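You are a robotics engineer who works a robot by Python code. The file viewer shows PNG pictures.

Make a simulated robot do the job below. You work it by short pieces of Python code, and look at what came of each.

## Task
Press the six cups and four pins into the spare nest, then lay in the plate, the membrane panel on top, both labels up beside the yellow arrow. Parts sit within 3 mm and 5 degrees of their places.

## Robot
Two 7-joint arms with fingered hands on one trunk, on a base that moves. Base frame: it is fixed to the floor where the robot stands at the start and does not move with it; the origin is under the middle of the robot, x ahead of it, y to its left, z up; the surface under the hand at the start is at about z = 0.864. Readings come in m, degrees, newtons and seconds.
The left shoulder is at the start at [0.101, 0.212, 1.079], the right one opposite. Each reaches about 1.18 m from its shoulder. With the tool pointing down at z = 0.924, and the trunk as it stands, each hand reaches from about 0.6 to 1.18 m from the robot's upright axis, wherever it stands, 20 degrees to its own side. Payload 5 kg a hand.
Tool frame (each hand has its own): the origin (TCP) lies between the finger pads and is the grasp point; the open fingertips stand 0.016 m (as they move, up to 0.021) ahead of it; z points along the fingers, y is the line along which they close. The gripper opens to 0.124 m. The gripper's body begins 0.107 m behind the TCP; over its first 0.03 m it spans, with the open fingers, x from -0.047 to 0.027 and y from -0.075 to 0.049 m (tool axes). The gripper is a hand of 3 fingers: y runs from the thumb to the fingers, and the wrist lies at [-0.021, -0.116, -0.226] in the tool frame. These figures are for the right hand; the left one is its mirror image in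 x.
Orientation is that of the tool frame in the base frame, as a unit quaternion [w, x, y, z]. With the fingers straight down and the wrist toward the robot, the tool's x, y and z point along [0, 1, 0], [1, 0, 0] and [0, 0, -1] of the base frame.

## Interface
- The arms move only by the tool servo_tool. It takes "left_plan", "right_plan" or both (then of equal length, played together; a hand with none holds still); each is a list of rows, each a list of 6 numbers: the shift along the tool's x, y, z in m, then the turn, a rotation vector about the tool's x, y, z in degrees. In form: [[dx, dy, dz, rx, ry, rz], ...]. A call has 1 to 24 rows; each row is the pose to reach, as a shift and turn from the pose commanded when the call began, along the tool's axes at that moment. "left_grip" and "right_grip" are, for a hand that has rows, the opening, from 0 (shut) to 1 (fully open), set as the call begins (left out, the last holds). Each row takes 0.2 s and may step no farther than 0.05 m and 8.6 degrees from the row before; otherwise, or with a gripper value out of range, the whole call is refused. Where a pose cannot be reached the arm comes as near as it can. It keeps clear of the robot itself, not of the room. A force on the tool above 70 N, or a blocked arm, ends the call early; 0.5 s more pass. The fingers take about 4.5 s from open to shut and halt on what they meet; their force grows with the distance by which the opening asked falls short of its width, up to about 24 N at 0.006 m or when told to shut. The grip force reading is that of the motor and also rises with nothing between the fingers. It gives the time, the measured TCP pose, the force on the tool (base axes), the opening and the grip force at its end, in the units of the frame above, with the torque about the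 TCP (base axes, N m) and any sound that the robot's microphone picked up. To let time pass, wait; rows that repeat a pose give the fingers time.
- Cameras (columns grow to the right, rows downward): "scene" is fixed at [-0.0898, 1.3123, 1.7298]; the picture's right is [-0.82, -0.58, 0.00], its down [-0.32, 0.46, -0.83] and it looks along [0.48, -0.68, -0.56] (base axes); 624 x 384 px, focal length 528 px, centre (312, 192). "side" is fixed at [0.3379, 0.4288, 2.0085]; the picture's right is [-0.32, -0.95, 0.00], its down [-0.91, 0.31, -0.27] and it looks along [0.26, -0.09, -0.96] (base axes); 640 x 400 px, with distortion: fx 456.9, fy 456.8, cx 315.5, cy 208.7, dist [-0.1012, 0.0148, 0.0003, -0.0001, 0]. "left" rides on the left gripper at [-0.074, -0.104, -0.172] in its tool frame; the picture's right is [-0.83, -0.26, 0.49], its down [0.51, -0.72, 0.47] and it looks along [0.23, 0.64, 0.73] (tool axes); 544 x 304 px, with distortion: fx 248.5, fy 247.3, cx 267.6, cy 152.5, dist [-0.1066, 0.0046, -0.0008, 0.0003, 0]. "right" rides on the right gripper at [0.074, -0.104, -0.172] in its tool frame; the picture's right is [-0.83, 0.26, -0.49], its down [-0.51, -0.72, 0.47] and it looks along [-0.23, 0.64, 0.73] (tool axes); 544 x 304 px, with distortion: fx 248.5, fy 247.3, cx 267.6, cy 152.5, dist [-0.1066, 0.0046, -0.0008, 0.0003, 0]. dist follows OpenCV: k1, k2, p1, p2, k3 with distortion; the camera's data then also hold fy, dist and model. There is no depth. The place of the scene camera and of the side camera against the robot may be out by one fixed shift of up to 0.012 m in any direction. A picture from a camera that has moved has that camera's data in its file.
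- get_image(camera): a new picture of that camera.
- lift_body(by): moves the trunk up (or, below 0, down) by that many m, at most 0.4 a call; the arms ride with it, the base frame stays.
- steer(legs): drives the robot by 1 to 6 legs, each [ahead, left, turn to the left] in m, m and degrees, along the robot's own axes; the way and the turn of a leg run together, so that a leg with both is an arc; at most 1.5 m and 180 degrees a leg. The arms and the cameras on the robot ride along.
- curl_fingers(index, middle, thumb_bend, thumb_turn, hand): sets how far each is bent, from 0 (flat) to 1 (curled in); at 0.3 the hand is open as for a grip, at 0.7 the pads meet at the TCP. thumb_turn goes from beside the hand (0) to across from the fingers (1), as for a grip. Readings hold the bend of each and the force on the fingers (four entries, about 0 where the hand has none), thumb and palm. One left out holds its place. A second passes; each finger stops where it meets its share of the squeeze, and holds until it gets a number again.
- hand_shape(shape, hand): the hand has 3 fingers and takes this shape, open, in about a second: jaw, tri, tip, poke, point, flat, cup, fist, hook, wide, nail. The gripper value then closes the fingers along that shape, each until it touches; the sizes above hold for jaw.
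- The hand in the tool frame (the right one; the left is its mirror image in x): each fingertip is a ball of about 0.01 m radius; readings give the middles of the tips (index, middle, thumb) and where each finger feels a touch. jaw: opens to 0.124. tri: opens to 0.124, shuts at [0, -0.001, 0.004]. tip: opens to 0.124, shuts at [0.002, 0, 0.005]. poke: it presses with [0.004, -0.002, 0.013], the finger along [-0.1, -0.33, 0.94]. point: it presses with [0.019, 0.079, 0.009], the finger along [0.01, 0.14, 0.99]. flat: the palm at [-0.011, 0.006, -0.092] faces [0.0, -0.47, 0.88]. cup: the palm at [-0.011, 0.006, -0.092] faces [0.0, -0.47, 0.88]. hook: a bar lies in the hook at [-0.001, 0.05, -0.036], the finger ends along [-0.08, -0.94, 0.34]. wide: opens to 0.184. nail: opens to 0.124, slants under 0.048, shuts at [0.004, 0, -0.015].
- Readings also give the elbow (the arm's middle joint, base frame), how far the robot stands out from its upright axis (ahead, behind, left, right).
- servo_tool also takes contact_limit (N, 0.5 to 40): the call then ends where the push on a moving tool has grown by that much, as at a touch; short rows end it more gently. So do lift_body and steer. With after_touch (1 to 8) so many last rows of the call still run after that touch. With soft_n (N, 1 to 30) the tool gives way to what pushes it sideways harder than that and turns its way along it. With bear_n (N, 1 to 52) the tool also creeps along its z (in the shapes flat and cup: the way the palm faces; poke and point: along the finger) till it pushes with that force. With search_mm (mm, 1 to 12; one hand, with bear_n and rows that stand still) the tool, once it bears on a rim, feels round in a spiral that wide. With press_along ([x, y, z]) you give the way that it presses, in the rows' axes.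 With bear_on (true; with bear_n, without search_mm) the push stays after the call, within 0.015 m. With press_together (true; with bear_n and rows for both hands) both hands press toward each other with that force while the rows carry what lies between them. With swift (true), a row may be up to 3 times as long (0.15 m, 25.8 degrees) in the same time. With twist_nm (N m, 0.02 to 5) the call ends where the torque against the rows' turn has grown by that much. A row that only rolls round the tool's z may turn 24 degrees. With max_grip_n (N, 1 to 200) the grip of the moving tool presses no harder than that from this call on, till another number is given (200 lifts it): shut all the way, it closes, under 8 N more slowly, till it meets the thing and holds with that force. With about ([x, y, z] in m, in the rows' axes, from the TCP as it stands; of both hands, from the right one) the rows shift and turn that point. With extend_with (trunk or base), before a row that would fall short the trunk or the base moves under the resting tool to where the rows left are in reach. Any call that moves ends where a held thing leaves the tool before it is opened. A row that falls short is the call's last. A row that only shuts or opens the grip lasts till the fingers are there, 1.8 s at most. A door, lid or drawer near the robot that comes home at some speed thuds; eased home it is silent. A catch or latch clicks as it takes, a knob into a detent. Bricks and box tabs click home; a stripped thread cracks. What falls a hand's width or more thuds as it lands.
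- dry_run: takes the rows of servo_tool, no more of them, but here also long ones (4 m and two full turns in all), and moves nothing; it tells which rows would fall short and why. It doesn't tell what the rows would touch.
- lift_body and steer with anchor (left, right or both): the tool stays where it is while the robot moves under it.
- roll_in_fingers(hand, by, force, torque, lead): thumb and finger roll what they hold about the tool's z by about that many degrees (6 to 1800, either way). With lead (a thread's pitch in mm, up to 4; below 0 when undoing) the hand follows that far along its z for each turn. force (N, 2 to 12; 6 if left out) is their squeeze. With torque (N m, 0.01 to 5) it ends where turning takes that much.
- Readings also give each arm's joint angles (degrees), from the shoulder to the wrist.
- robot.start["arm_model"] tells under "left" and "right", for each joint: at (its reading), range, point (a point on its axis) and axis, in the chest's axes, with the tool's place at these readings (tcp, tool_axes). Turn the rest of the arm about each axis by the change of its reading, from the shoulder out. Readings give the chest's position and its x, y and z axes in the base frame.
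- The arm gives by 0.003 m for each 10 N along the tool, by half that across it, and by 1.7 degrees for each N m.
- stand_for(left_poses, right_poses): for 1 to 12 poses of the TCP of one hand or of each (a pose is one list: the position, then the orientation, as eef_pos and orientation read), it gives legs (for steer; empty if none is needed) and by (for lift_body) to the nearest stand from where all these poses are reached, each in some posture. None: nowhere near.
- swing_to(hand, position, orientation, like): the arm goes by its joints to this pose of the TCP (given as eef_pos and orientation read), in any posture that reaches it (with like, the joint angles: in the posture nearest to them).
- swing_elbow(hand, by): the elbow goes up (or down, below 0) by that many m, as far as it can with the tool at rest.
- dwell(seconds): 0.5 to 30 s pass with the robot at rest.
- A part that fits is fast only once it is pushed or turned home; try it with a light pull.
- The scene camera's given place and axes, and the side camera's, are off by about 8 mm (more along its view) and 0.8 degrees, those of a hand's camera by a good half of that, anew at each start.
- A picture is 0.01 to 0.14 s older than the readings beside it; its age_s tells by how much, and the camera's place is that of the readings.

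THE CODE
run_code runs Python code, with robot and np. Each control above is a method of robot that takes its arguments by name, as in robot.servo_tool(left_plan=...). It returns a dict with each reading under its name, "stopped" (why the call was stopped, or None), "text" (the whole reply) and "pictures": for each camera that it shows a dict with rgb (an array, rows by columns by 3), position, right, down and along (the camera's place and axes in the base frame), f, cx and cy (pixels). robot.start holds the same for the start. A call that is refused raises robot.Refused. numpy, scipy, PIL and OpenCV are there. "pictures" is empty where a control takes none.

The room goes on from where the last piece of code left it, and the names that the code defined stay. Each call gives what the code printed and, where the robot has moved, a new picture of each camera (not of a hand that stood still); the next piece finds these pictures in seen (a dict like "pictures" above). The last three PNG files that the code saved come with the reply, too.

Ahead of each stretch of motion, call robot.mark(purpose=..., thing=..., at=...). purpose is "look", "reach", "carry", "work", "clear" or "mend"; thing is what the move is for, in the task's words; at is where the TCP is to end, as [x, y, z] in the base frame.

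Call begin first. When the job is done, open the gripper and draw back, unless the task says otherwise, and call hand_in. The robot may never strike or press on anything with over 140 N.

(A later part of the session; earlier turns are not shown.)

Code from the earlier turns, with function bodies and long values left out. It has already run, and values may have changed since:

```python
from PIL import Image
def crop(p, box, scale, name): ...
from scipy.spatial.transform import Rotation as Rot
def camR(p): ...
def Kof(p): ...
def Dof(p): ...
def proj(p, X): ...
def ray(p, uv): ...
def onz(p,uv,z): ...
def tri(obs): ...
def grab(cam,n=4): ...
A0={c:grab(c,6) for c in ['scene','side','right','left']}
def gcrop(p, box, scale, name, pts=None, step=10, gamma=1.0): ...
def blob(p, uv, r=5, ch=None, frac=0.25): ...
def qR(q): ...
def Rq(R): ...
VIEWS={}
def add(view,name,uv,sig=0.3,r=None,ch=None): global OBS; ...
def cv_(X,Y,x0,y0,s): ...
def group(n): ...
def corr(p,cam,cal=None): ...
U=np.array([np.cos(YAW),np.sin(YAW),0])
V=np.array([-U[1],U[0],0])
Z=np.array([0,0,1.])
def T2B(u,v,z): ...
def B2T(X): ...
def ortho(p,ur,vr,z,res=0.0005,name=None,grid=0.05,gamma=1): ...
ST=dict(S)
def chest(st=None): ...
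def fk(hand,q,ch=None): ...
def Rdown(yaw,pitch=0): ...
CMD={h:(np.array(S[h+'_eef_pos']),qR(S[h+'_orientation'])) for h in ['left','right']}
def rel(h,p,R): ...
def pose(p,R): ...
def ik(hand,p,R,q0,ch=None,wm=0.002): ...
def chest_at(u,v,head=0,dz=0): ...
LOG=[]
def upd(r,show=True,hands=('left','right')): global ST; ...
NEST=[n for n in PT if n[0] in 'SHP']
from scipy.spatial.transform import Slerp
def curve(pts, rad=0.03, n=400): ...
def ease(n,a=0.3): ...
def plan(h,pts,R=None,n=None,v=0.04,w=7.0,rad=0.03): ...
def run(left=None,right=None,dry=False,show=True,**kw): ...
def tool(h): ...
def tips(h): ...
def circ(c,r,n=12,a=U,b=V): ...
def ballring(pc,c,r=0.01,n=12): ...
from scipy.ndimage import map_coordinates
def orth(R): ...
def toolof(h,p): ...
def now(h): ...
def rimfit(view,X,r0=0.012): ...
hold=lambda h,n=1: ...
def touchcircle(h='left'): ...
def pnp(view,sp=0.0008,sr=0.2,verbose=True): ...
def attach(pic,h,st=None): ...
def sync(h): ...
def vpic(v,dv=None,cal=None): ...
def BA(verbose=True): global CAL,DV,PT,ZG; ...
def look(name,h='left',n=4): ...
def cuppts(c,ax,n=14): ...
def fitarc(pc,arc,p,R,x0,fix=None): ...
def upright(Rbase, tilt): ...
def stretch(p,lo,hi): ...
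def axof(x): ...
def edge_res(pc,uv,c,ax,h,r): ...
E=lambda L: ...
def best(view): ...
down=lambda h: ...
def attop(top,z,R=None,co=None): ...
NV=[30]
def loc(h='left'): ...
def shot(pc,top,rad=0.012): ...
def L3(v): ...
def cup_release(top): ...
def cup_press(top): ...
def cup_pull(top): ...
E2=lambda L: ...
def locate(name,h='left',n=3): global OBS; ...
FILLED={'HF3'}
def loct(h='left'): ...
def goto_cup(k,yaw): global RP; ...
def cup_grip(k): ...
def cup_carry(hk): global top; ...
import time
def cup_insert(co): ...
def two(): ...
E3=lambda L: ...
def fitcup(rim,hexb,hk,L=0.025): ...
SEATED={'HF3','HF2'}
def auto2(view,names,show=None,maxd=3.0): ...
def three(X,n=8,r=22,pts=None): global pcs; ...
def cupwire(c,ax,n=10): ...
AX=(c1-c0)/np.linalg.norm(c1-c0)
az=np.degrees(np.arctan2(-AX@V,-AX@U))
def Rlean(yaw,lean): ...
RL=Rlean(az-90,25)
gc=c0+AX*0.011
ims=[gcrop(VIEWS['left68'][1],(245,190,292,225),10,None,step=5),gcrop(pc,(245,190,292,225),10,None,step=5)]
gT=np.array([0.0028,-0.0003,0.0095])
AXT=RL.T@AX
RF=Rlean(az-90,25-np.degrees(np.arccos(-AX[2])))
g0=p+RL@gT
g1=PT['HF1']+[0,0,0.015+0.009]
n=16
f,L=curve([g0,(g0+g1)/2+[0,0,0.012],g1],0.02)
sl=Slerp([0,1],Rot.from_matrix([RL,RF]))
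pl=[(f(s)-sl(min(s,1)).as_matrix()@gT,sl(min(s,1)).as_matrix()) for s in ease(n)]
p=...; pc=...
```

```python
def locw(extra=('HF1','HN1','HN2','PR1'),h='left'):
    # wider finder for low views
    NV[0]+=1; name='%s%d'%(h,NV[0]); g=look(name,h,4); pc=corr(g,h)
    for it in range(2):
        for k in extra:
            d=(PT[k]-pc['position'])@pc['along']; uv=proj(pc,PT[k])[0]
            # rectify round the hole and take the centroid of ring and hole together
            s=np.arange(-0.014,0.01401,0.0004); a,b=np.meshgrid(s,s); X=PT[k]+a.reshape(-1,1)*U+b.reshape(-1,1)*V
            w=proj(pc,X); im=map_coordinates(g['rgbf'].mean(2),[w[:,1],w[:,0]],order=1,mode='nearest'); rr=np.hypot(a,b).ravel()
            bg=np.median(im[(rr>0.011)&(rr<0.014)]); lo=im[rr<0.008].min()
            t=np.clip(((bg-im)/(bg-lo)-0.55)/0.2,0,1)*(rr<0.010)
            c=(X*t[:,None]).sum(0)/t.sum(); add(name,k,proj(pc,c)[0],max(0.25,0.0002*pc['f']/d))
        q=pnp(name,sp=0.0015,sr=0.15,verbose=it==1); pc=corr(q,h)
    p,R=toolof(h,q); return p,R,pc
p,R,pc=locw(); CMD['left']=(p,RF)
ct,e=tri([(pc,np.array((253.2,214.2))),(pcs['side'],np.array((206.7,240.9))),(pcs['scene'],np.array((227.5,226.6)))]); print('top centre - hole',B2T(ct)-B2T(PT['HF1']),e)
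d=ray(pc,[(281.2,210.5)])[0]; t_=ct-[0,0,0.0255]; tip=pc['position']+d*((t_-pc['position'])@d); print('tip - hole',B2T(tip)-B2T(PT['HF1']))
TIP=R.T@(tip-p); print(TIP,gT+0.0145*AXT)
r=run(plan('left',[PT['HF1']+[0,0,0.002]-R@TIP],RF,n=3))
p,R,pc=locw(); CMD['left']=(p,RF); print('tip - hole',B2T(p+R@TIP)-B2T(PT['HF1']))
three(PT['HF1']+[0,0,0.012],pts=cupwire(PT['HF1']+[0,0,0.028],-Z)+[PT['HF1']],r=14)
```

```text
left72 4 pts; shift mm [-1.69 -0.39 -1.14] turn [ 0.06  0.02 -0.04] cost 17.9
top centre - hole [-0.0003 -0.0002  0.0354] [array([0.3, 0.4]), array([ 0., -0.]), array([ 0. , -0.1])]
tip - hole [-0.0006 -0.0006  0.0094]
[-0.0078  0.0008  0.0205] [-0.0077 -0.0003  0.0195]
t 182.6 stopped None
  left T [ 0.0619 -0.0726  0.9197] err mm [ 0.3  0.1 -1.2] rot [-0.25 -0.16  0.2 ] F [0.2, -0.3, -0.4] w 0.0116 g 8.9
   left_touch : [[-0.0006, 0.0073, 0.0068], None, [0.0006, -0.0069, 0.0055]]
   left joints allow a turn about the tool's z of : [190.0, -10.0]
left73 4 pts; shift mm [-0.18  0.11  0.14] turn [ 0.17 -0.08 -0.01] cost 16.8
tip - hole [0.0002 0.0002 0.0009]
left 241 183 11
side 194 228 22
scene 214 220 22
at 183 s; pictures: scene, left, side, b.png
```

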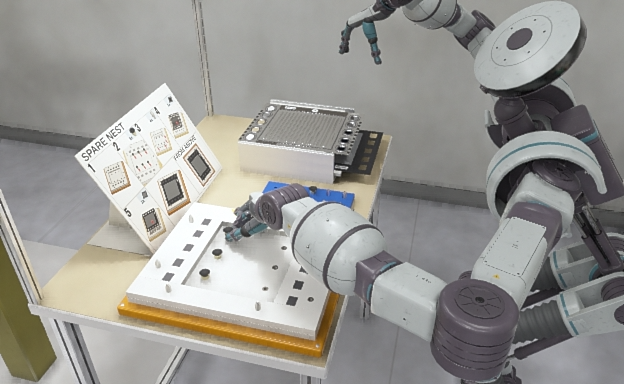

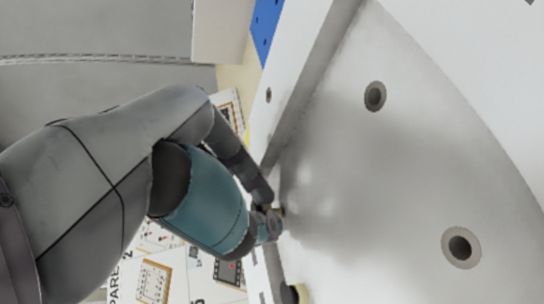

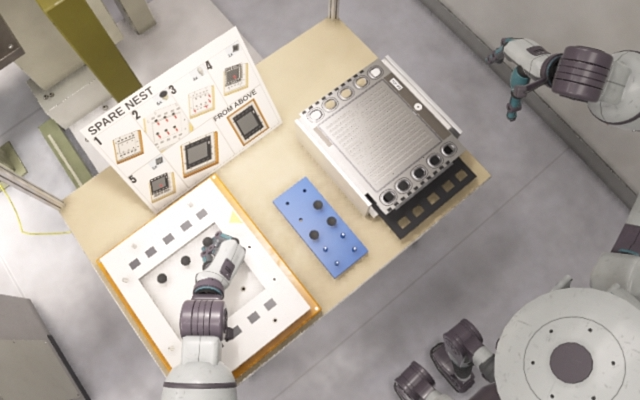

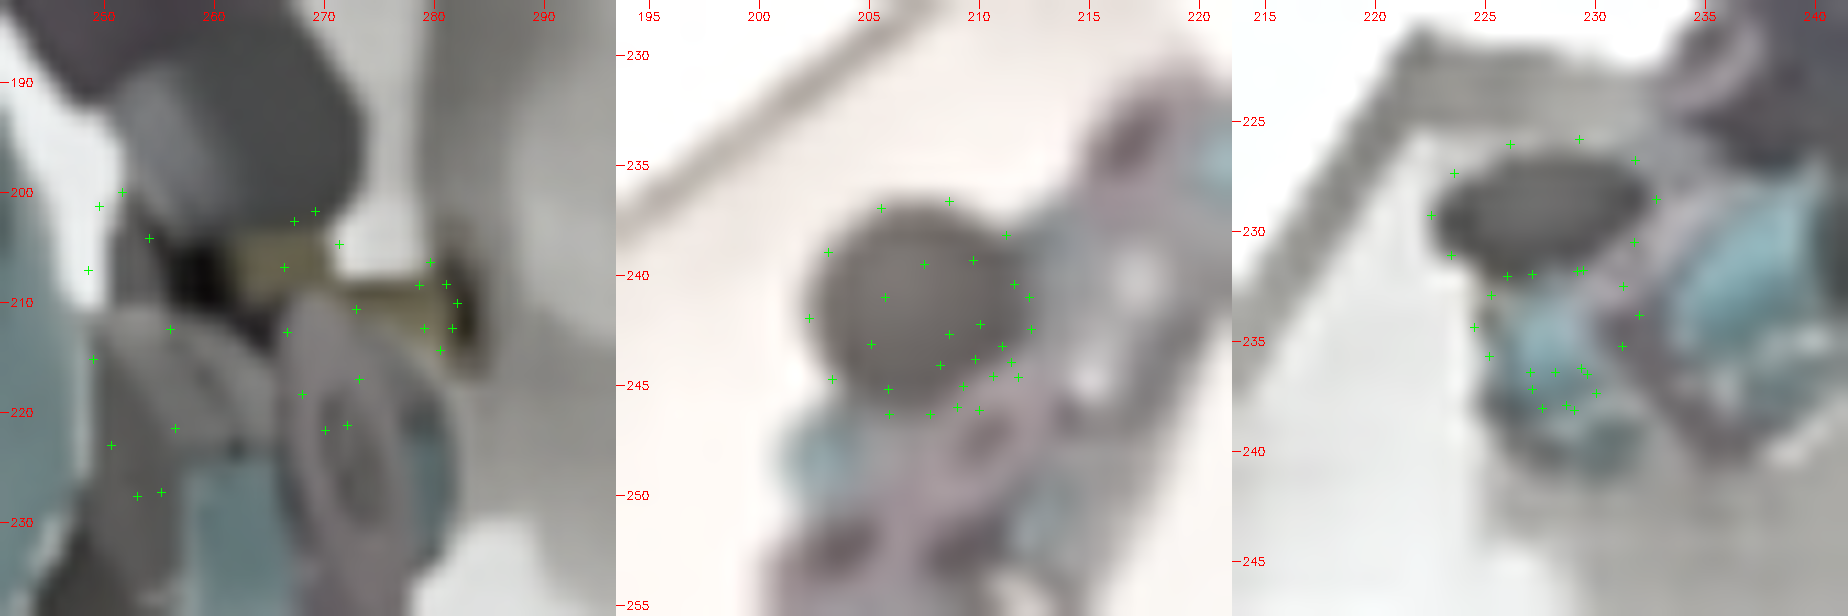

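```python
dn=np.array(pc['down']); dn=dn-(dn@ray(pc,[(281,211)])[0])*ray(pc,[(281,211)])[0]; dn[2]=0; dn/=np.linalg.norm(dn)
p1=p-0.0009*dn
r=run([(p1+[0,0,z],RF) for z in (0,-0.001,-0.002,-0.003,-0.004,-0.005,-0.006,-0.007)],contact_limit=2)
p,R,pc=locw(('HN1','HN2','PR1')); CMD['left']=(p,RF); print('tip - hole',B2T(p+R@TIP)-B2T(PT['HF1']),ST['left_finger forces'])
three(PT['HF1']+[0,0,0.012],pts=[PT['HF1']],r=14)
```

```text
t 184.7 stopped stopped in row 8 (left hand): the force on the tool changed by as much as was asked; the commanded pose now lies on the row's line, as far along as the tool got
  left T [ 0.0628 -0.0737  0.9168] err mm [1.4 0.1 4. ] rot [-0.25 -0.16  0.2 ] F [0.3, -0.9, 1.3] w 0.0117 g 9.0
   left_touch : [[0.0003, 0.0072, 0.0072], None, [0.0018, -0.0063, 0.0063]]
   left joints allow a turn about the tool's z of : [190.0, -10.0]
   stopped in row 8 (left hand) : the force on the tool changed by as much as was asked; the commanded pose now lies on the row's line, as far along as the tool got
left74 3 pts; shift mm [-1.42  0.43 -0.64] turn [0.05 0.01 0.13] cost 14.9
tip - hole [-0.     -0.0002 -0.0028] [6.4, 0.0, 0.0, 0.1, 5.8, 0.0]
left 237 184 11
side 194 228 22
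scene 214 220 22
at 185 s; pictures: scene, left, side, b.png
```

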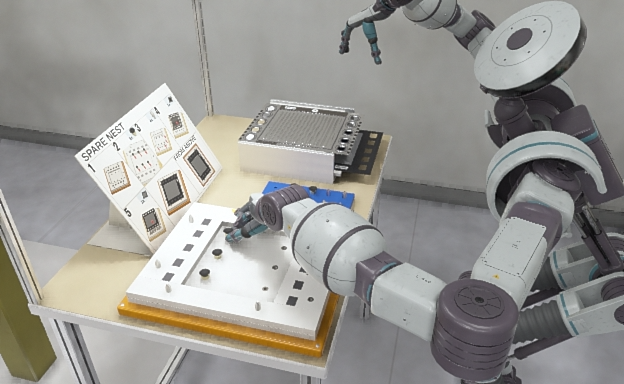

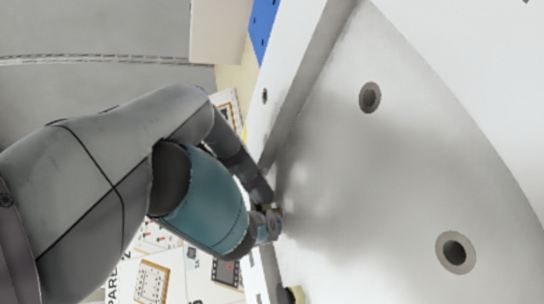

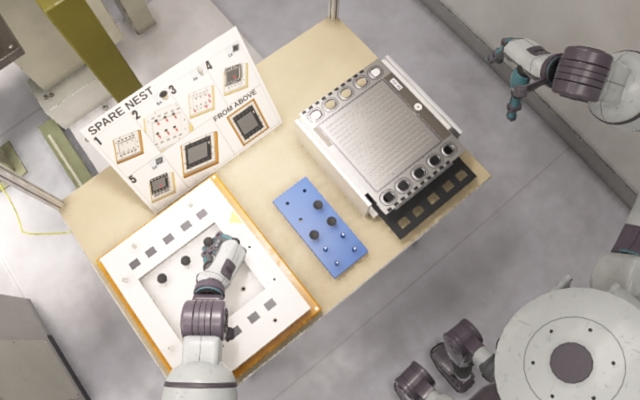

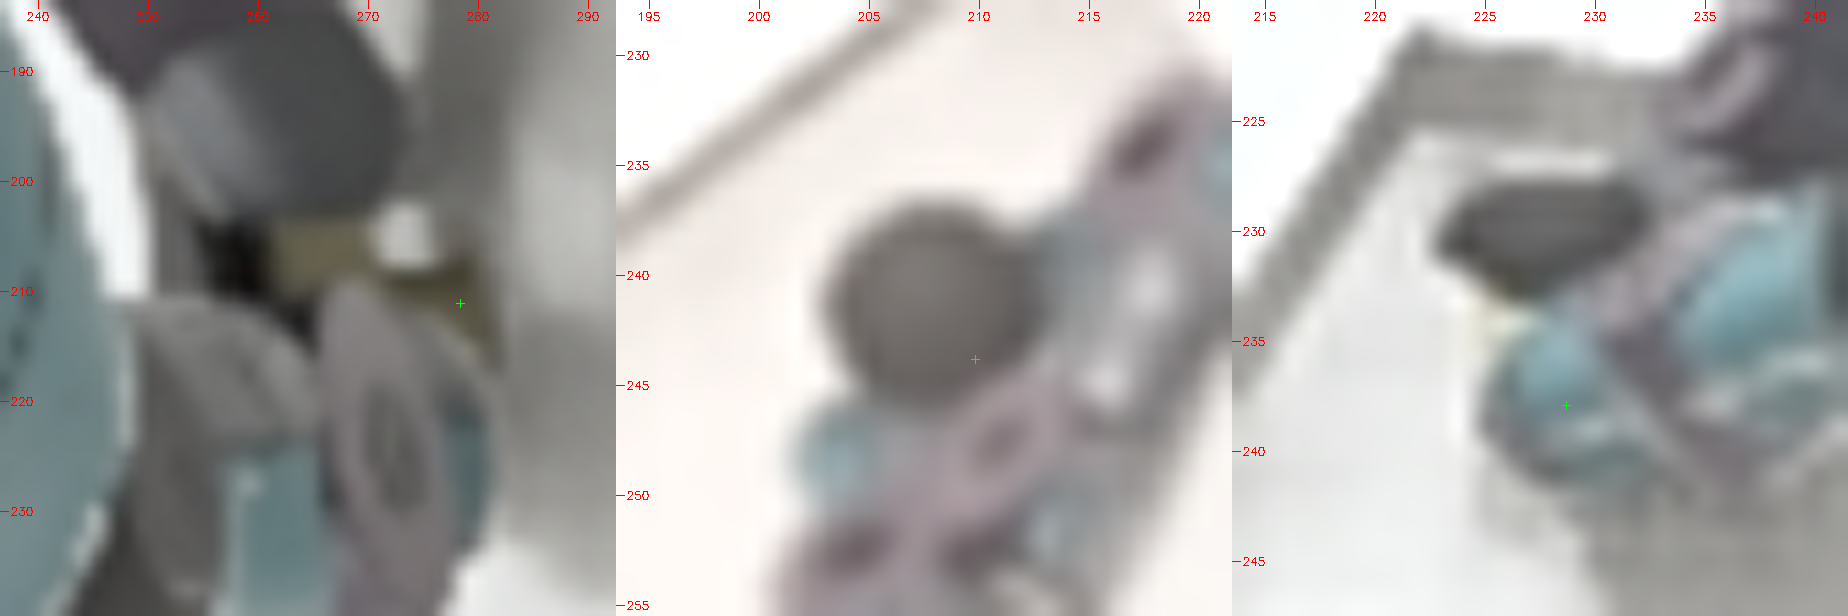

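```python
r=run(hold('left',3),left_grip=0.2); time.sleep(0.5)
p,R,pc=locw(('HN1','HN2','PR1')); CMD['left']=(p,RF); print(ST['left_finger forces'])
three(PT['HF1']+[0,0,0.012],pts=cupwire(PT['HF1']+[0,0,0.016],-Z)[:20],r=14)
```

```text
t 186.2 stopped None
  left T [ 0.0628 -0.0732  0.9168] err mm [1.3 0.1 0.6] rot [-0.25 -0.16  0.2 ] F [0.3, 0.4, 0.0] w 0.0244 g 0.1
   left_mean force : [0.07, 0.22, -0.01]
   left_touch : [[-0.0053, 0.0393, -0.0136], None, None]
   right_mean force : [0.18, 0.02, 0.15]
   left joints allow a turn about the tool's z of : [190.0, -10.0]
left75 3 pts; shift mm [-1.48  0.22 -0.57] turn [0.06 0.02 0.09] cost 12.5
[1.1, 0.0, 0.0, 0.0, 0.1, 0.0]
left 237 184 11
side 194 228 22
scene 214 220 22
at 186 s; pictures: scene, left, side, b.png
```

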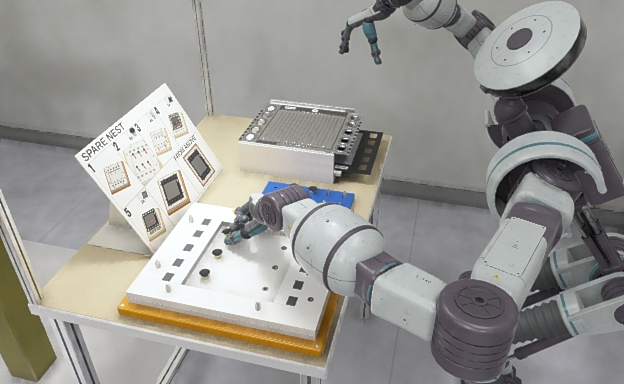

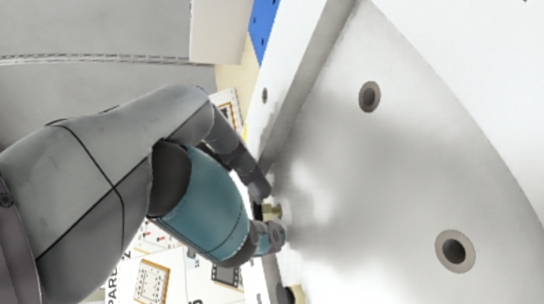

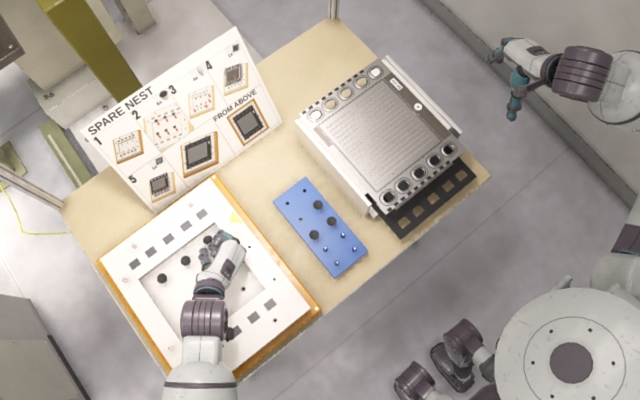

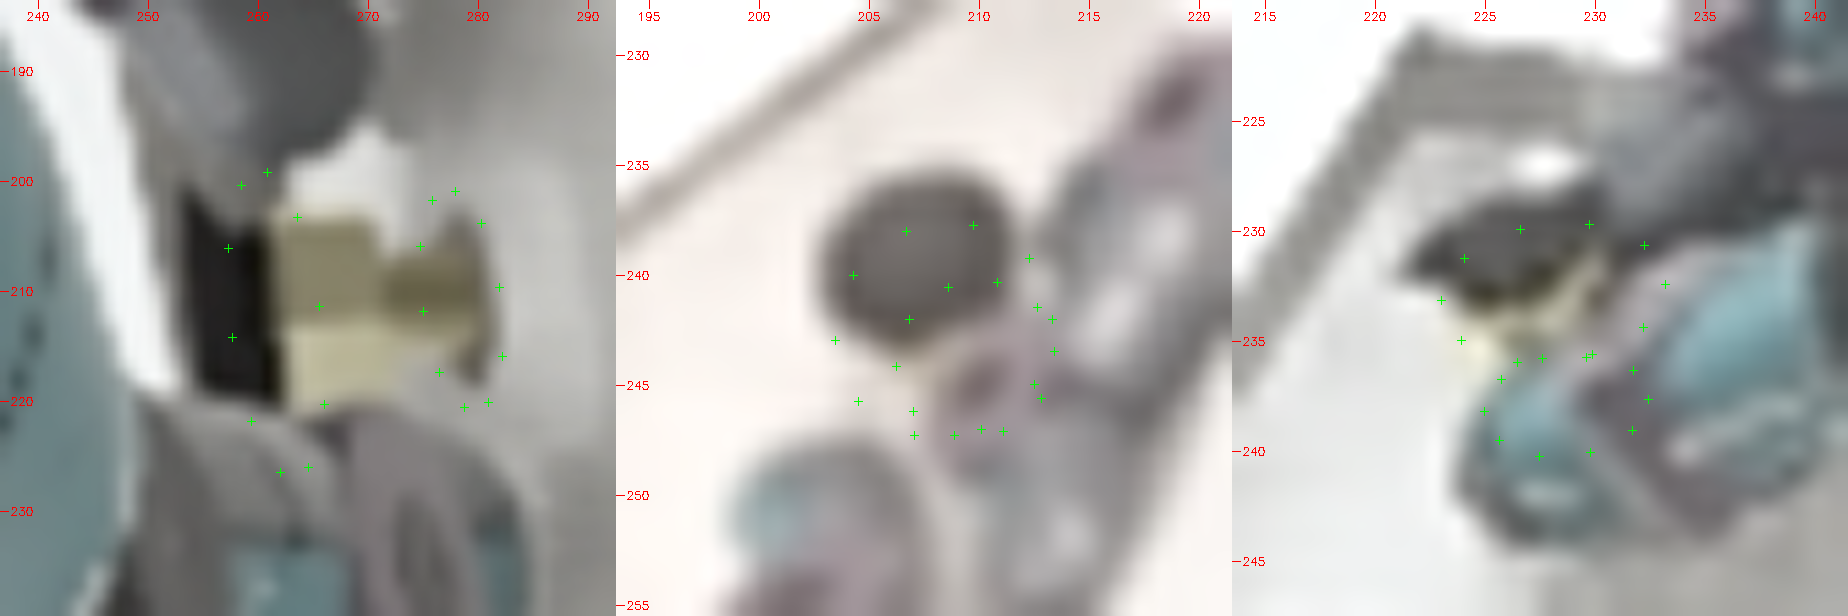

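```python
ex=np.cos(np.radians(az))*U+np.sin(np.radians(az))*V
p1=p+0.0098*ex+[0,0,0.0025]
run(plan('left',[p1],RF,n=3))
run(hold('left',1),left_grip=0,max_grip_n=6); print(ST['left_fingertips'])
p,R,pc=locw(('HN1','HN2','PR1')); print('touch - hole',[B2T(p+R@np.array(t))-B2T(PT['HF1']) for t in ST['left_touch'] if t])
three(PT['HF1']+[0,0,0.012],pts=cupwire(PT['HF1']+[0,0,0.023],-Z)[:10],r=14)
```

```text
t 187.3 stopped None
  left T [ 0.0723 -0.072   0.9194] err mm [ 1.5 -0.7  0.7] rot [-0.25 -0.16  0.2 ] F [0.1, 0.0, -0.8] w 0.0248 g 0.1
   left joints allow a turn about the tool's z of : [190.0, -10.0]
t 188.4 stopped None
  left T [ 0.0723 -0.0718  0.9194] err mm [ 1.4 -0.6  0.7] rot [-0.25 -0.16  0.2 ] F [1.4, -0.2, 0.2] w 0.0136 g 3.0
   left_mean force : [-0.3, -0.39, 0.11]
   left_touch : [[-0.0009, 0.0105, 0.0038], None, [0.0024, -0.0104, 0.0026]]
   right_mean force : [-0.2, -0.19, -0.04]
   left joints allow a turn about the tool's z of : [190.0, -10.0]
[[-0.0026, 0.0174, 0.0065], [0.0128, -0.0053, -0.0622], [0.0008, -0.0186, 0.0031]]
left76 3 pts; shift mm [-0.16  0.29 -1.27] turn [ 0.02 -0.04 -0.02] cost 1.0
touch - hole [array([ 0.0051, -0.0097,  0.0157]), array([0.0028, 0.0111, 0.0188])]
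left 242 178 11
side 194 228 22
scene 214 220 22
at 188 s; pictures: scene, left, side, b.png
```

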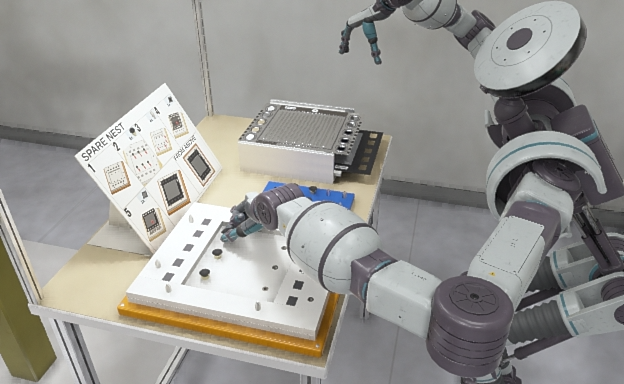

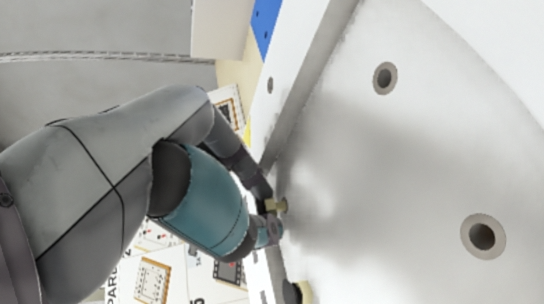

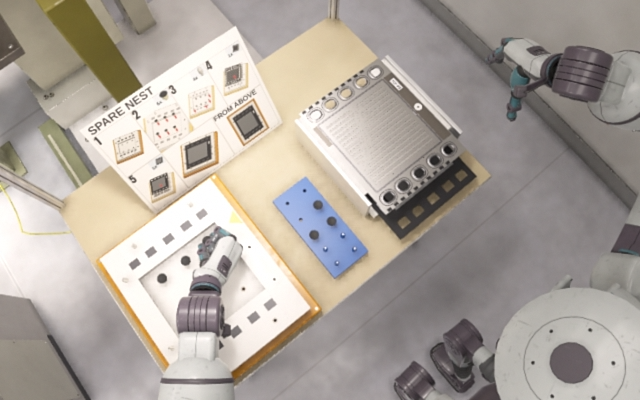

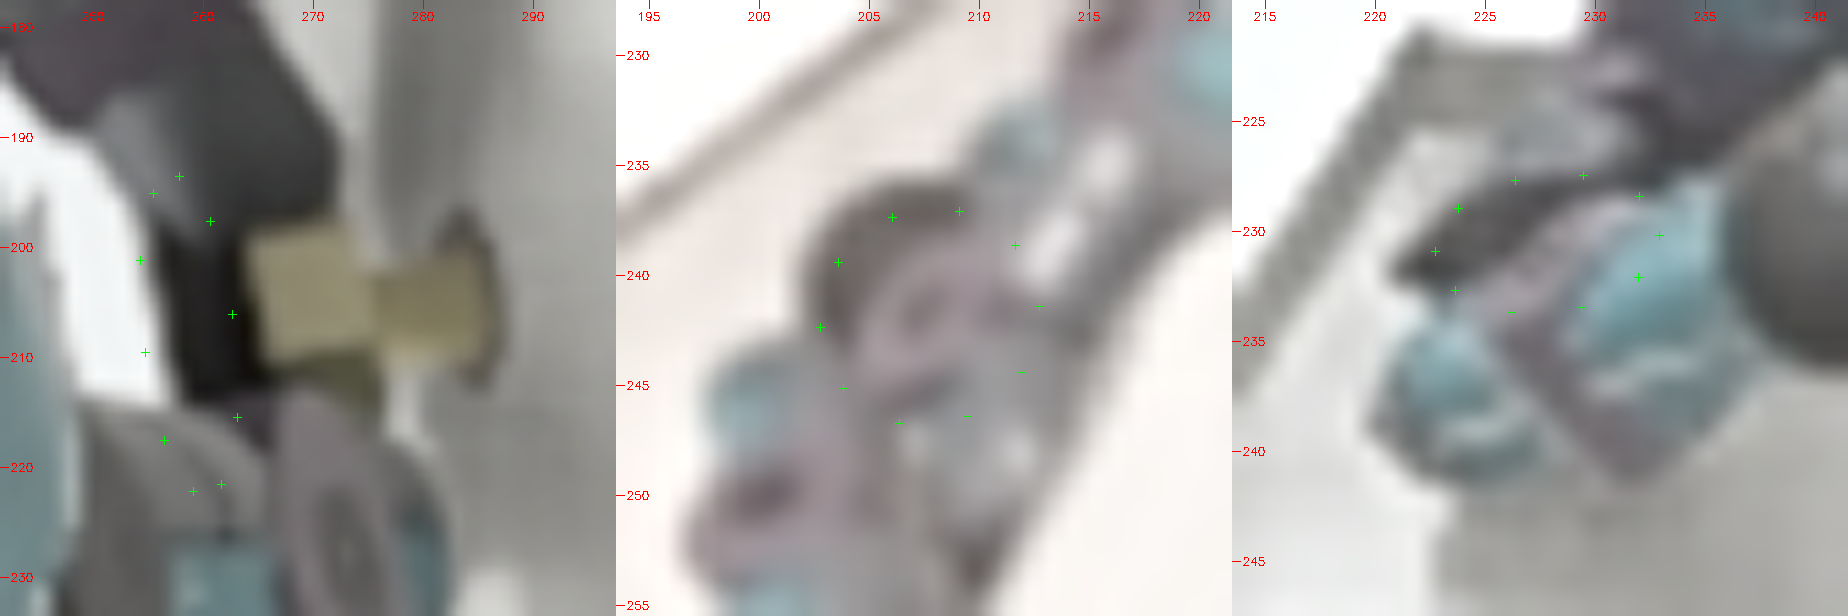

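```python
CMD['left']=(p,RF); pv=np.array([0.0008,0,0.0032]); c_=p+RF@pv; lean0=25-np.degrees(np.arccos(-AX[2]))
pl=[]
for f_,dz in [(0.3,-0.0002),(0.65,-0.0004),(1,-0.0008),(1,-0.002),(1,-0.003),(1,-0.004)]:
    Rk=Rlean(az-90,lean0-4*f_); pl.append((c_+f_*(-0.004*U-0.0005*V)+[0,0,dz]-Rk@pv,Rk))
r=run(pl,contact_limit=4)
p,R,pc=locw(('HN1','HN2','PR1')); print('touch - hole',[B2T(p+R@np.array(t))-B2T(PT['HF1']) for t in ST['left_touch'] if t])
three(PT['HF1']+[0,0,0.012],pts=cupwire(PT['HF1']+[0,0,0.020],-Z)[:10],r=14)
```

```text
t 190.0 stopped None
  left T [ 0.0671 -0.0729  0.9138] err mm [-0.7 -1.2 -0.1] rot [-0.18  0.09  0.1 ] F [0.9, -1.1, 1.0] w 0.0152 g 2.4
   left_touch : [[-0.0031, 0.01, 0.0046], None, [0.0021, -0.0081, 0.0034]]
   left joints allow a turn about the tool's z of : [200.0, -10.0]
left77 3 pts; shift mm [-0.18  0.78  0.54] turn [0.06 0.07 0.15] cost 10.3
touch - hole [array([-0.0006, -0.0099,  0.0098]), array([-0.0015,  0.0083,  0.0146])]
left 237 181 11
side 194 228 22
scene 214 220 22
at 190 s; pictures: scene, left, side, b.png
```

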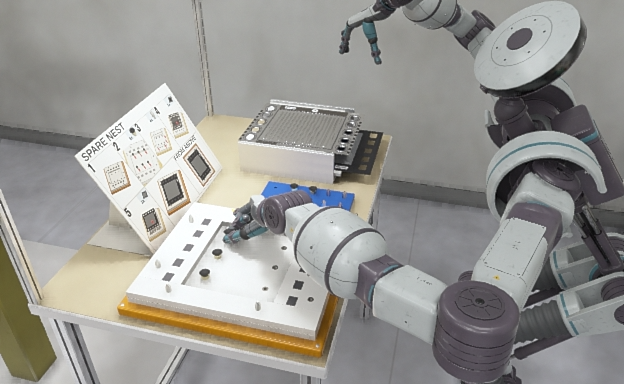

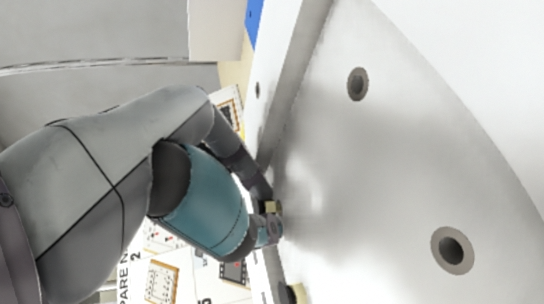

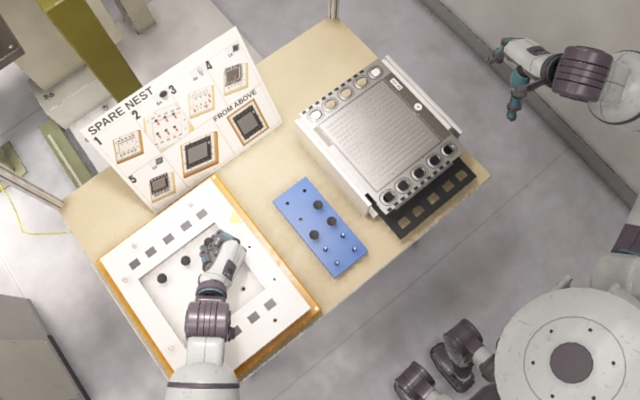

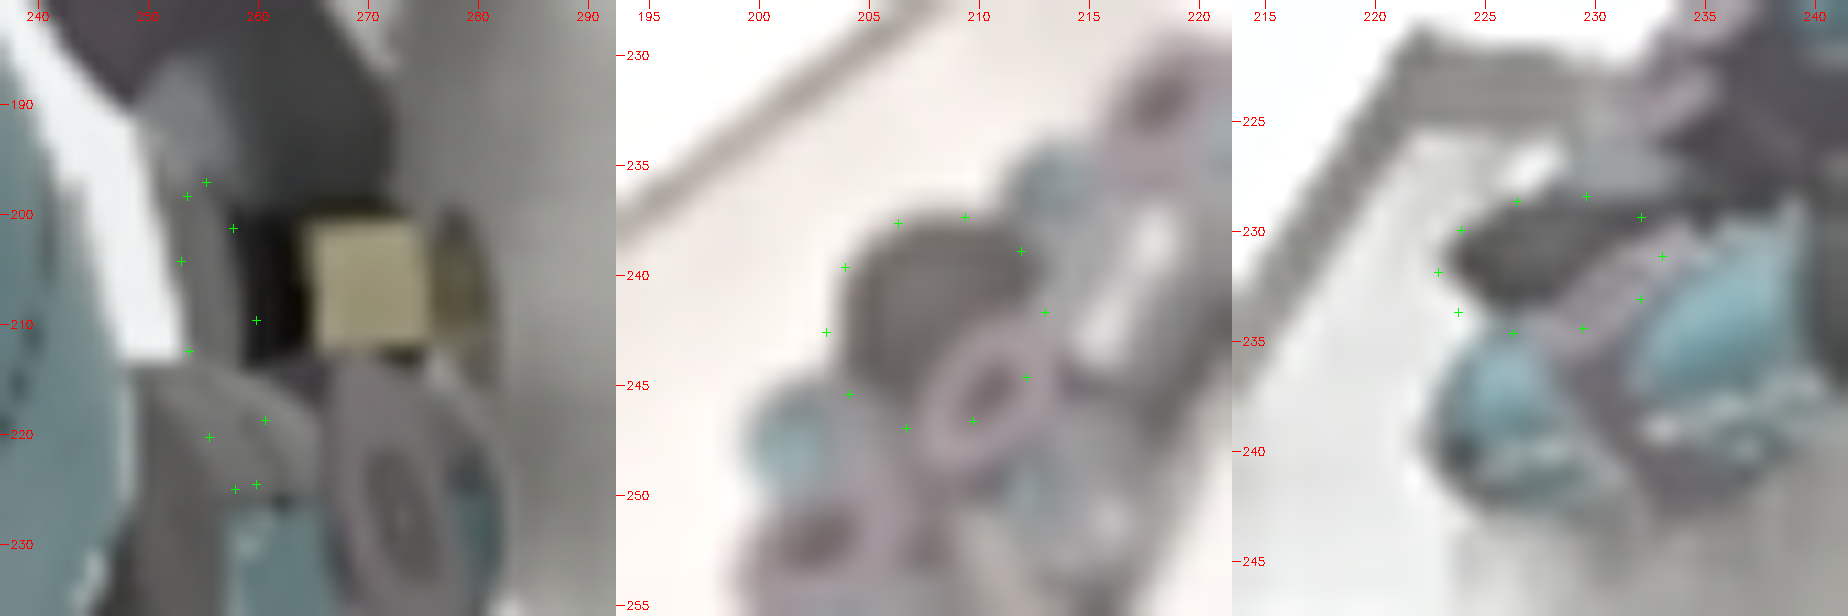

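```python
CMD['left']=(p,CMD['left'][1]); Rk=CMD['left'][1]; top=PT['HF1']+[0,0,0.016]
robot.mark(purpose='work',thing='cup',at=L3(top+[0,0,0.015]))
run([(p+0.001*V+[0,0,z],Rk) for z in (0,0,0.001,0.003)],left_grip=0.235); time.sleep(0.3)
p,R,pc=locw(('HN1','HN2','PR1')); CMD['left']=(p,Rk); shot(pc,top)
three(top,pts=cupwire(top,-Z)[:10],r=14)
RT=Rlean(-90,-35); PV=np.array([-0.0012,0,0.004])   # point between the two tips
def at(X,h,R=None): return np.array(X)+[0,0,h]-(RT if R is None else R)@PV
run(plan('left',[at(top,0.0155)],RT,n=5))
p,R,pc=locw(('HN1','HN2','PR1')); CMD['left']=(p,RT); print('pinch - top',B2T(p+R@PV)-B2T(top)); shot(pc,top)
```

```text
t 191.3 stopped None
  left T [ 0.0676 -0.0713  0.9176] err mm [ 0.4 -0.   0.3] rot [-0.18  0.09  0.1 ] F [-0.2, 0.6, 0.4] w 0.0278 g 0.0
   left_touch : [[-0.0061, 0.041, -0.0152], None, None]
   left joints allow a turn about the tool's z of : [200.0, -10.0]
left78 3 pts; shift mm [-0.73  0.36 -0.6 ] turn [0.06 0.03 0.15] cost 11.1
left 235 180 11
side 194 228 22
scene 214 218 22
t 192.8 stopped None
  left T [ 0.071  -0.0728  0.9338] err mm [ 1.4 -0.5 -0.9] rot [-0.11 -0.16  0.22] F [0.3, 0.1, 0.5] w 0.0289 g 0.1
   left joints allow a turn about the tool's z of : [140.0, -30.0]
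left79 3 pts; shift mm [-0.58 -0.04  1.17] turn [-0.02  0.01 -0.04] cost 0.8
pinch - top [ 0.0006 -0.0008  0.0158]
at 193 s; pictures: scene, left, side, b.png, a.png
```

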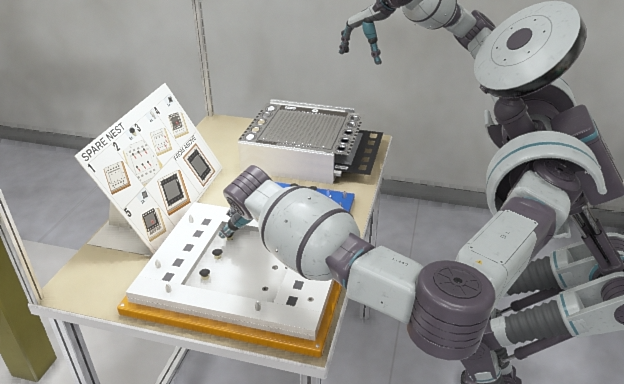

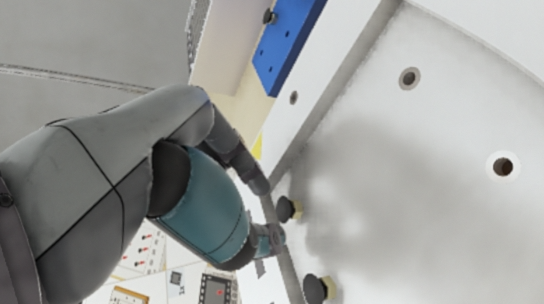

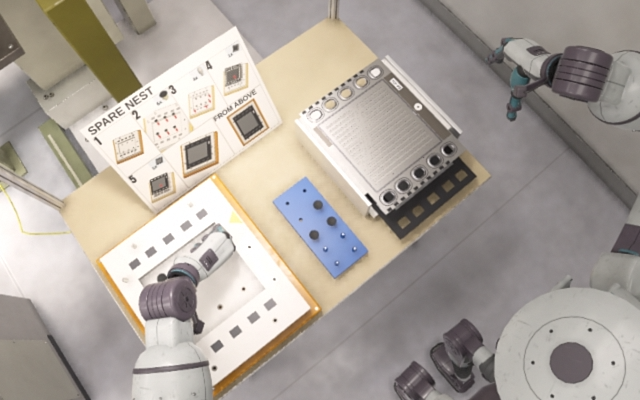

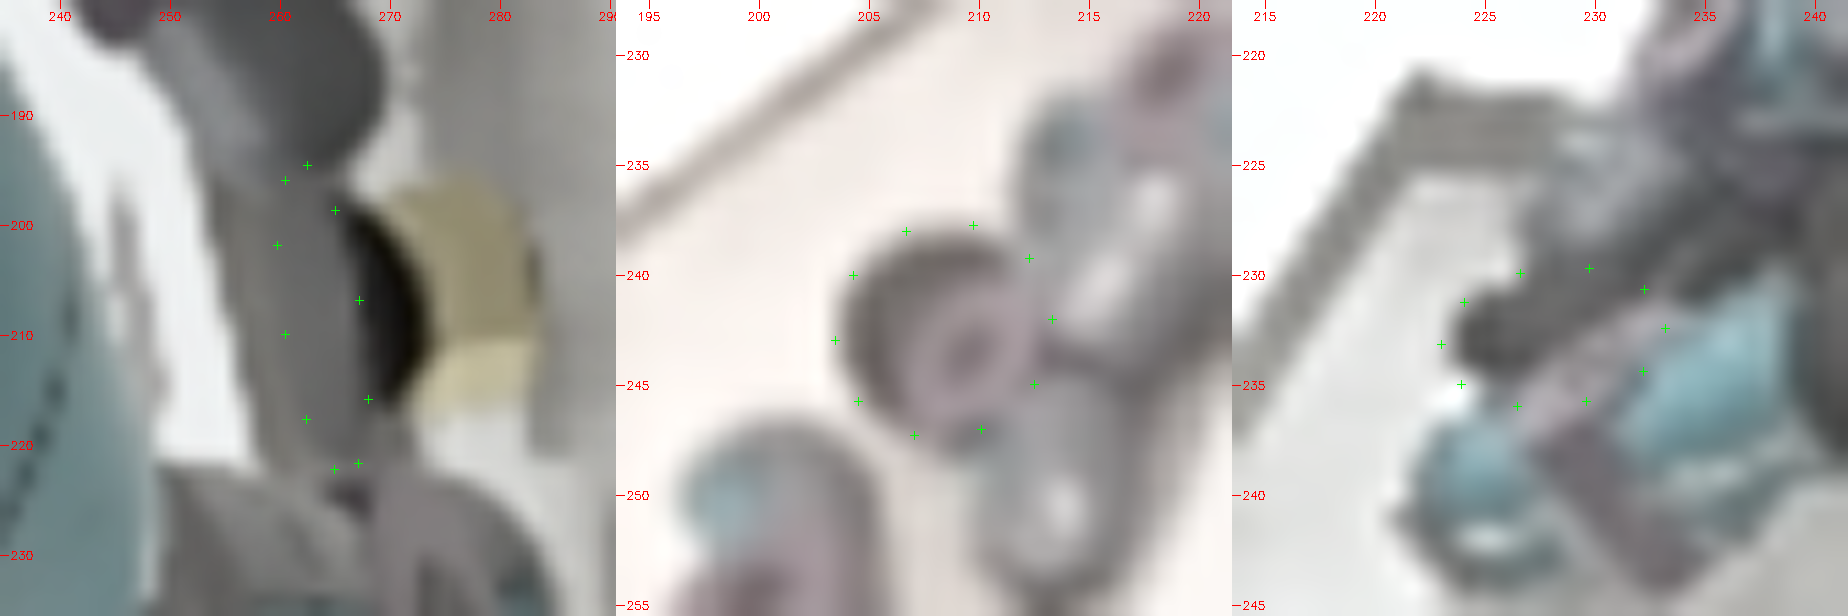

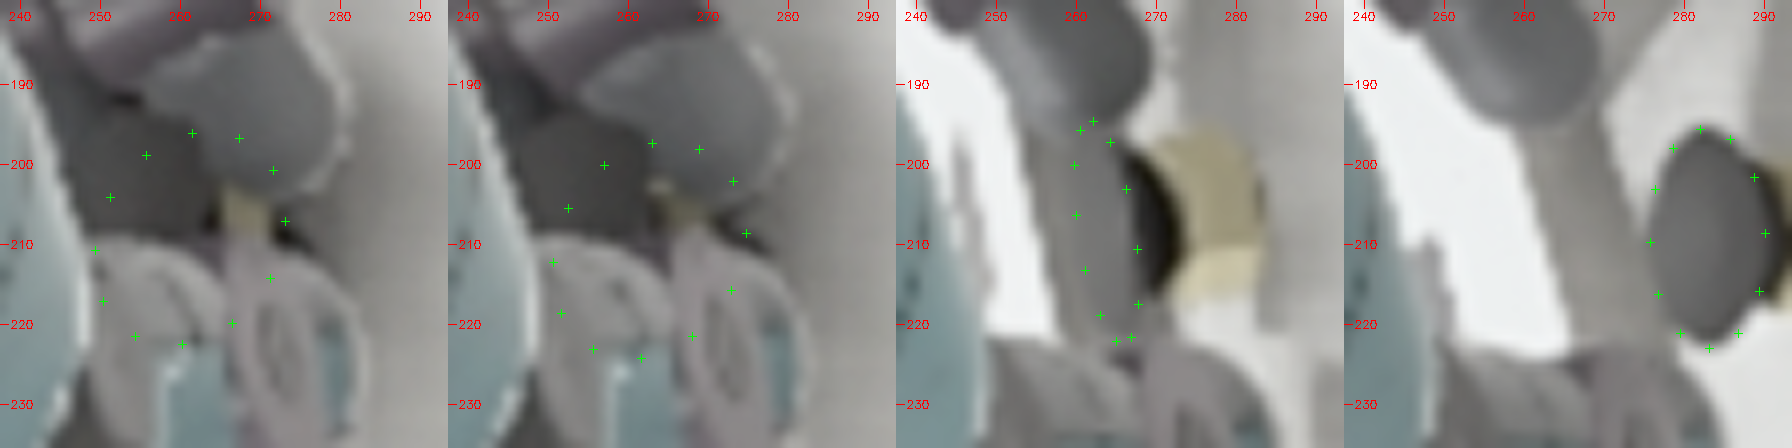

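```python
pp=at(top,0.0155)+0.004*V
r=run([(pp,RT)]*4,left_grip=0.02,max_grip_n=8,show=False)
r=run([(pp-[0,0,z],RT) for z in np.arange(0.004,0.0241,0.004)],contact_limit=13)
print(ST['left_finger forces'],ST['left_fingertips'])
p,R,pc=locw(('HN1','HN2','PR1')); print('pinch - top',B2T(p+R@PV)-B2T(top),[B2T(p+R@np.array(t))-B2T(top) for t in ST['left_touch'] if t]); shot(pc,top)
```

```text
t 195.4 stopped stopped in row 4 (left hand): the force on the tool changed by as much as was asked; the commanded pose now lies on the row's line, as far along as the tool got
  left T [ 0.0697 -0.0671  0.933 ] err mm [-0.4  0.6 22.3] rot [-0.17 -0.28  0.07] F [0.8, 0.0, 3.2] w 0.004 g 0.1
   left_touch : [[-0.0067, 0.0141, 0.0167], None, None]
   left joints allow a turn about the tool's z of : [140.0, -30.0]
   heard : snap
   stopped in row 4 (left hand) : the force on the tool changed by as much as was asked; the commanded pose now lies on the row's line, as far along as the tool got
[3.0, 0.0, 0.0, 0.0, 0.0, 0.1] [[-0.0029, 0.0116, 0.0054], [0.0125, -0.0038, -0.057], [-0.0005, -0.0132, 0.0034]]
left80 3 pts; shift mm [-0.41 -0.01 -1.02] turn [0.02 0.01 0.06] cost 0.7
pinch - top [-0.0005  0.0048  0.0128] [array([ 0.0023, -0.0093, -0.0007])]
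at 195 s; pictures: scene, left, side, a.png
```

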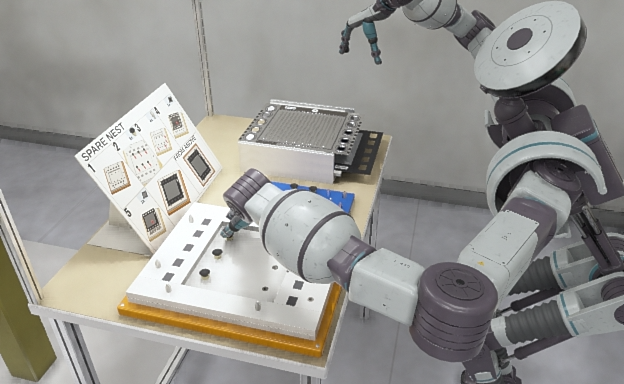

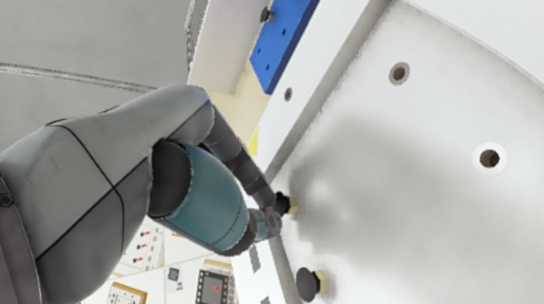

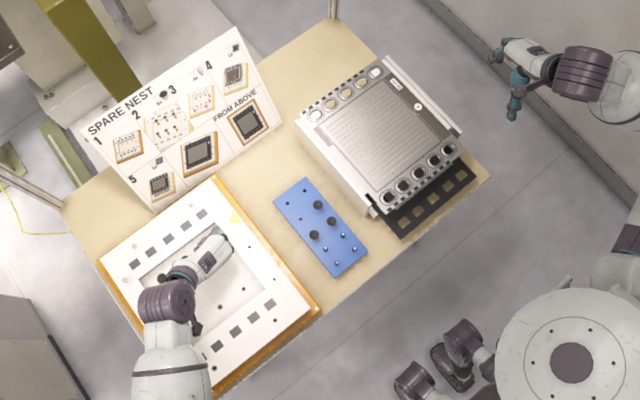

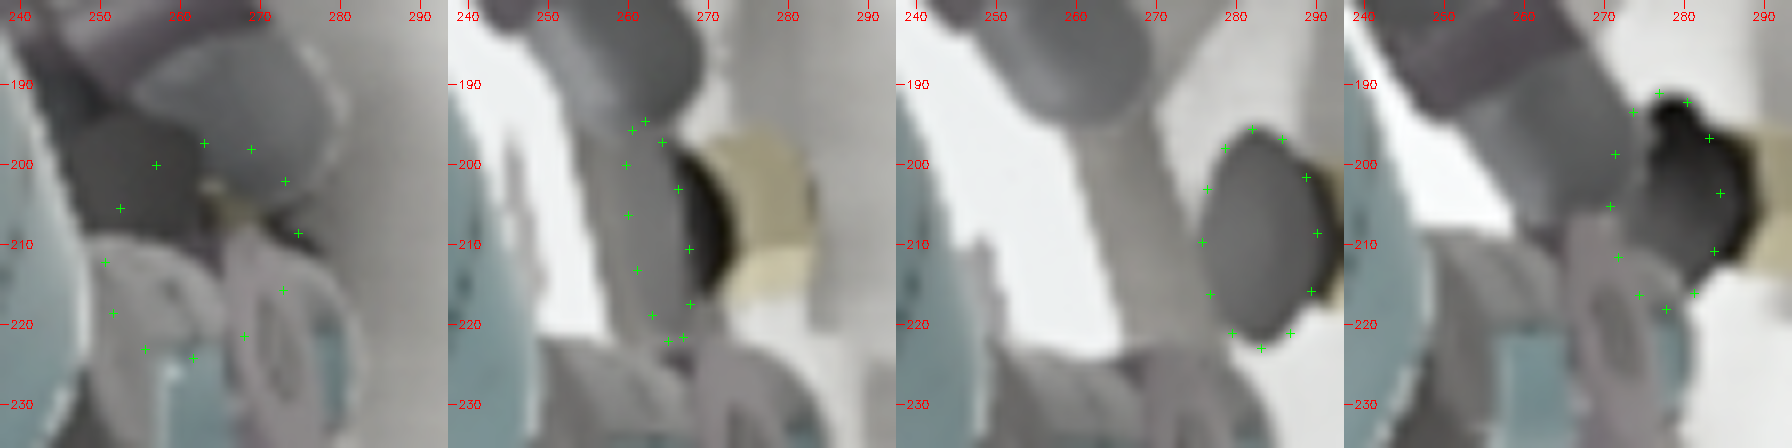

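```python
def feats(p=None):
    pc_=corr(attach(A0['left'],'left'),'left'); out=[]
    for k in NEST:
        if k[0] in 'HP' and k not in FILLED and (PT[k]-pc_['position'])@pc_['along']>0.04:
            uv=proj(pc_,PT[k])[0]; d=PT[k]-pc_['position']
            if np.linalg.norm(ray(pc_,uv)[0]-d/np.linalg.norm(d))>0.01: continue
            if 12<uv[1]<290 and uv[0]<528 and (uv[0]>292 or (uv[1]<120 and uv[0]>265) or (uv[1]<75 and uv[0]>20)): out.append(k)
    return out
def locn():
    f=feats(); r_=locw(f) if f else loc(); return r_
def pull2(top,h=-0.002,g=8,dz=0.0013):
    run([(at(top,0.0165),RT)],show=False)
    run([(at(top,0.0165),RT)]*3+[(at(top,z),RT) for z in (0.012,0.005,h+0.0007)],left_grip=0.235,show=False)
    p,R,pc=locn(); CMD['left']=(p,RT); print('pinch - top',B2T(p+R@PV)-B2T(top)); shot(pc,top)
    r=run([(at(top,h),RT)]*7,left_grip=0,max_grip_n=g)
    r2=run([(at(top,h+dz),RT)]*3)
    return 'pop' not in str(r.get('heard'))+str(r2.get('heard')) and r2['left_mean force'][2]<-1.0
FILLED.add('HF1'); SEATED.add('HF1')
CMD['left']=(p-[0,0,0.0015],RT)
ok=pull2(top); print('OK',ok)
def goto2(k,X,h,opening,R=None,thing='cup',rel_open=0.235):
    p0,R0=CMD['left']; R=RT if R is None else R
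    robot.mark(purpose='clear',thing=thing,at=L3(p0+[0,0,0.02]))
    run([(p0-[0,0,0.0005],R0)]*3,left_grip=rel_open,show=False)
    if 'heard' in LOG[-1]: print('HEARD',LOG[-1]['heard'])
    tg=at(X,h,R)
    pl=plan('left',[np.r_[p0[:2],0.975],np.r_[tg[:2],0.965],tg],R,rad=0.04,v=0.045)
    if 'short' in run(pl,dry=True)['text']: return False
    robot.mark(purpose='reach',thing=thing,at=L3(at(X,0,R)))
    run(pl,left_grip=opening); return True
if ok and goto2('CL3',PT['CL3'],0.018,0.27):
    p,R,pc=loct(); print(ST['left_joint angles']); three(PT['CL3'],pts=cupwire(PT['CL3'],-Z)[:20],r=14)
```

```text
left81 3 pts; shift mm [-0.07  0.71 -0.51] turn [-0.   -0.02  0.09] cost 1.4
pinch - top [ 0.0004  0.0004 -0.0017]
t 200.5 stopped None
  left T [ 0.0716 -0.0705  0.9176] err mm [1.2 1.8 0.4] rot [ 0.01 -0.25  0.25] F [1.1, -0.1, 0.1] w 0.0211 g 8.0
   left_mean force : [0.86, 0.9, 0.0]
   left_touch : [[-0.002, 0.0131, 0.0028], None, [-0.0022, -0.0128, 0.0031]]
   right_mean force : [-0.09, 0.11, -0.05]
   left joints allow a turn about the tool's z of : [150.0, -30.0]
t 201.2 stopped None
  left T [ 0.0713 -0.0706  0.9179] err mm [ 1.   1.6 -0.6] rot [ 0.01 -0.25  0.25] F [1.5, 1.4, -1.6] w 0.021 g 7.3
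   left_mean force : [1.69, 1.67, -1.22]
   left_touch : [[-0.0026, 0.0131, 0.0029], None, [-0.0014, -0.0111, 0.0024]]
   right_mean force : [0.06, 0.48, 0.26]
   left joints allow a turn about the tool's z of : [150.0, -30.0]
OK True
every row is in reach
left fingertips at the last pose, as now bent (base frame): [[0.582, 0.328, 0.91], [0.549, 0.346, 0.97], [0.566, 0.375, 0.912]]
t 205.7 stopped None
  left T [-0.0719 -0.291   0.9156] err mm [ 0.7 -2.5  1.6] rot [ 0.13 -0.11  0.18] F [0.1, 0.8, -0.2] w 0.0317 g 0.1
   left joints allow a turn about the tool's z of : [140.0, -50.0]
  left82 ['CL3', 'CR3'] reading off by [-0.1 -0.9  0.3]
[-30.4, 117.7, 69.8, 132.0, 78.8, -36.4, -24.1]
left 258 182 11
side 299 220 22
scene 293 184 22
at 206 s; pictures: scene, left, side, a.png, b.png
```

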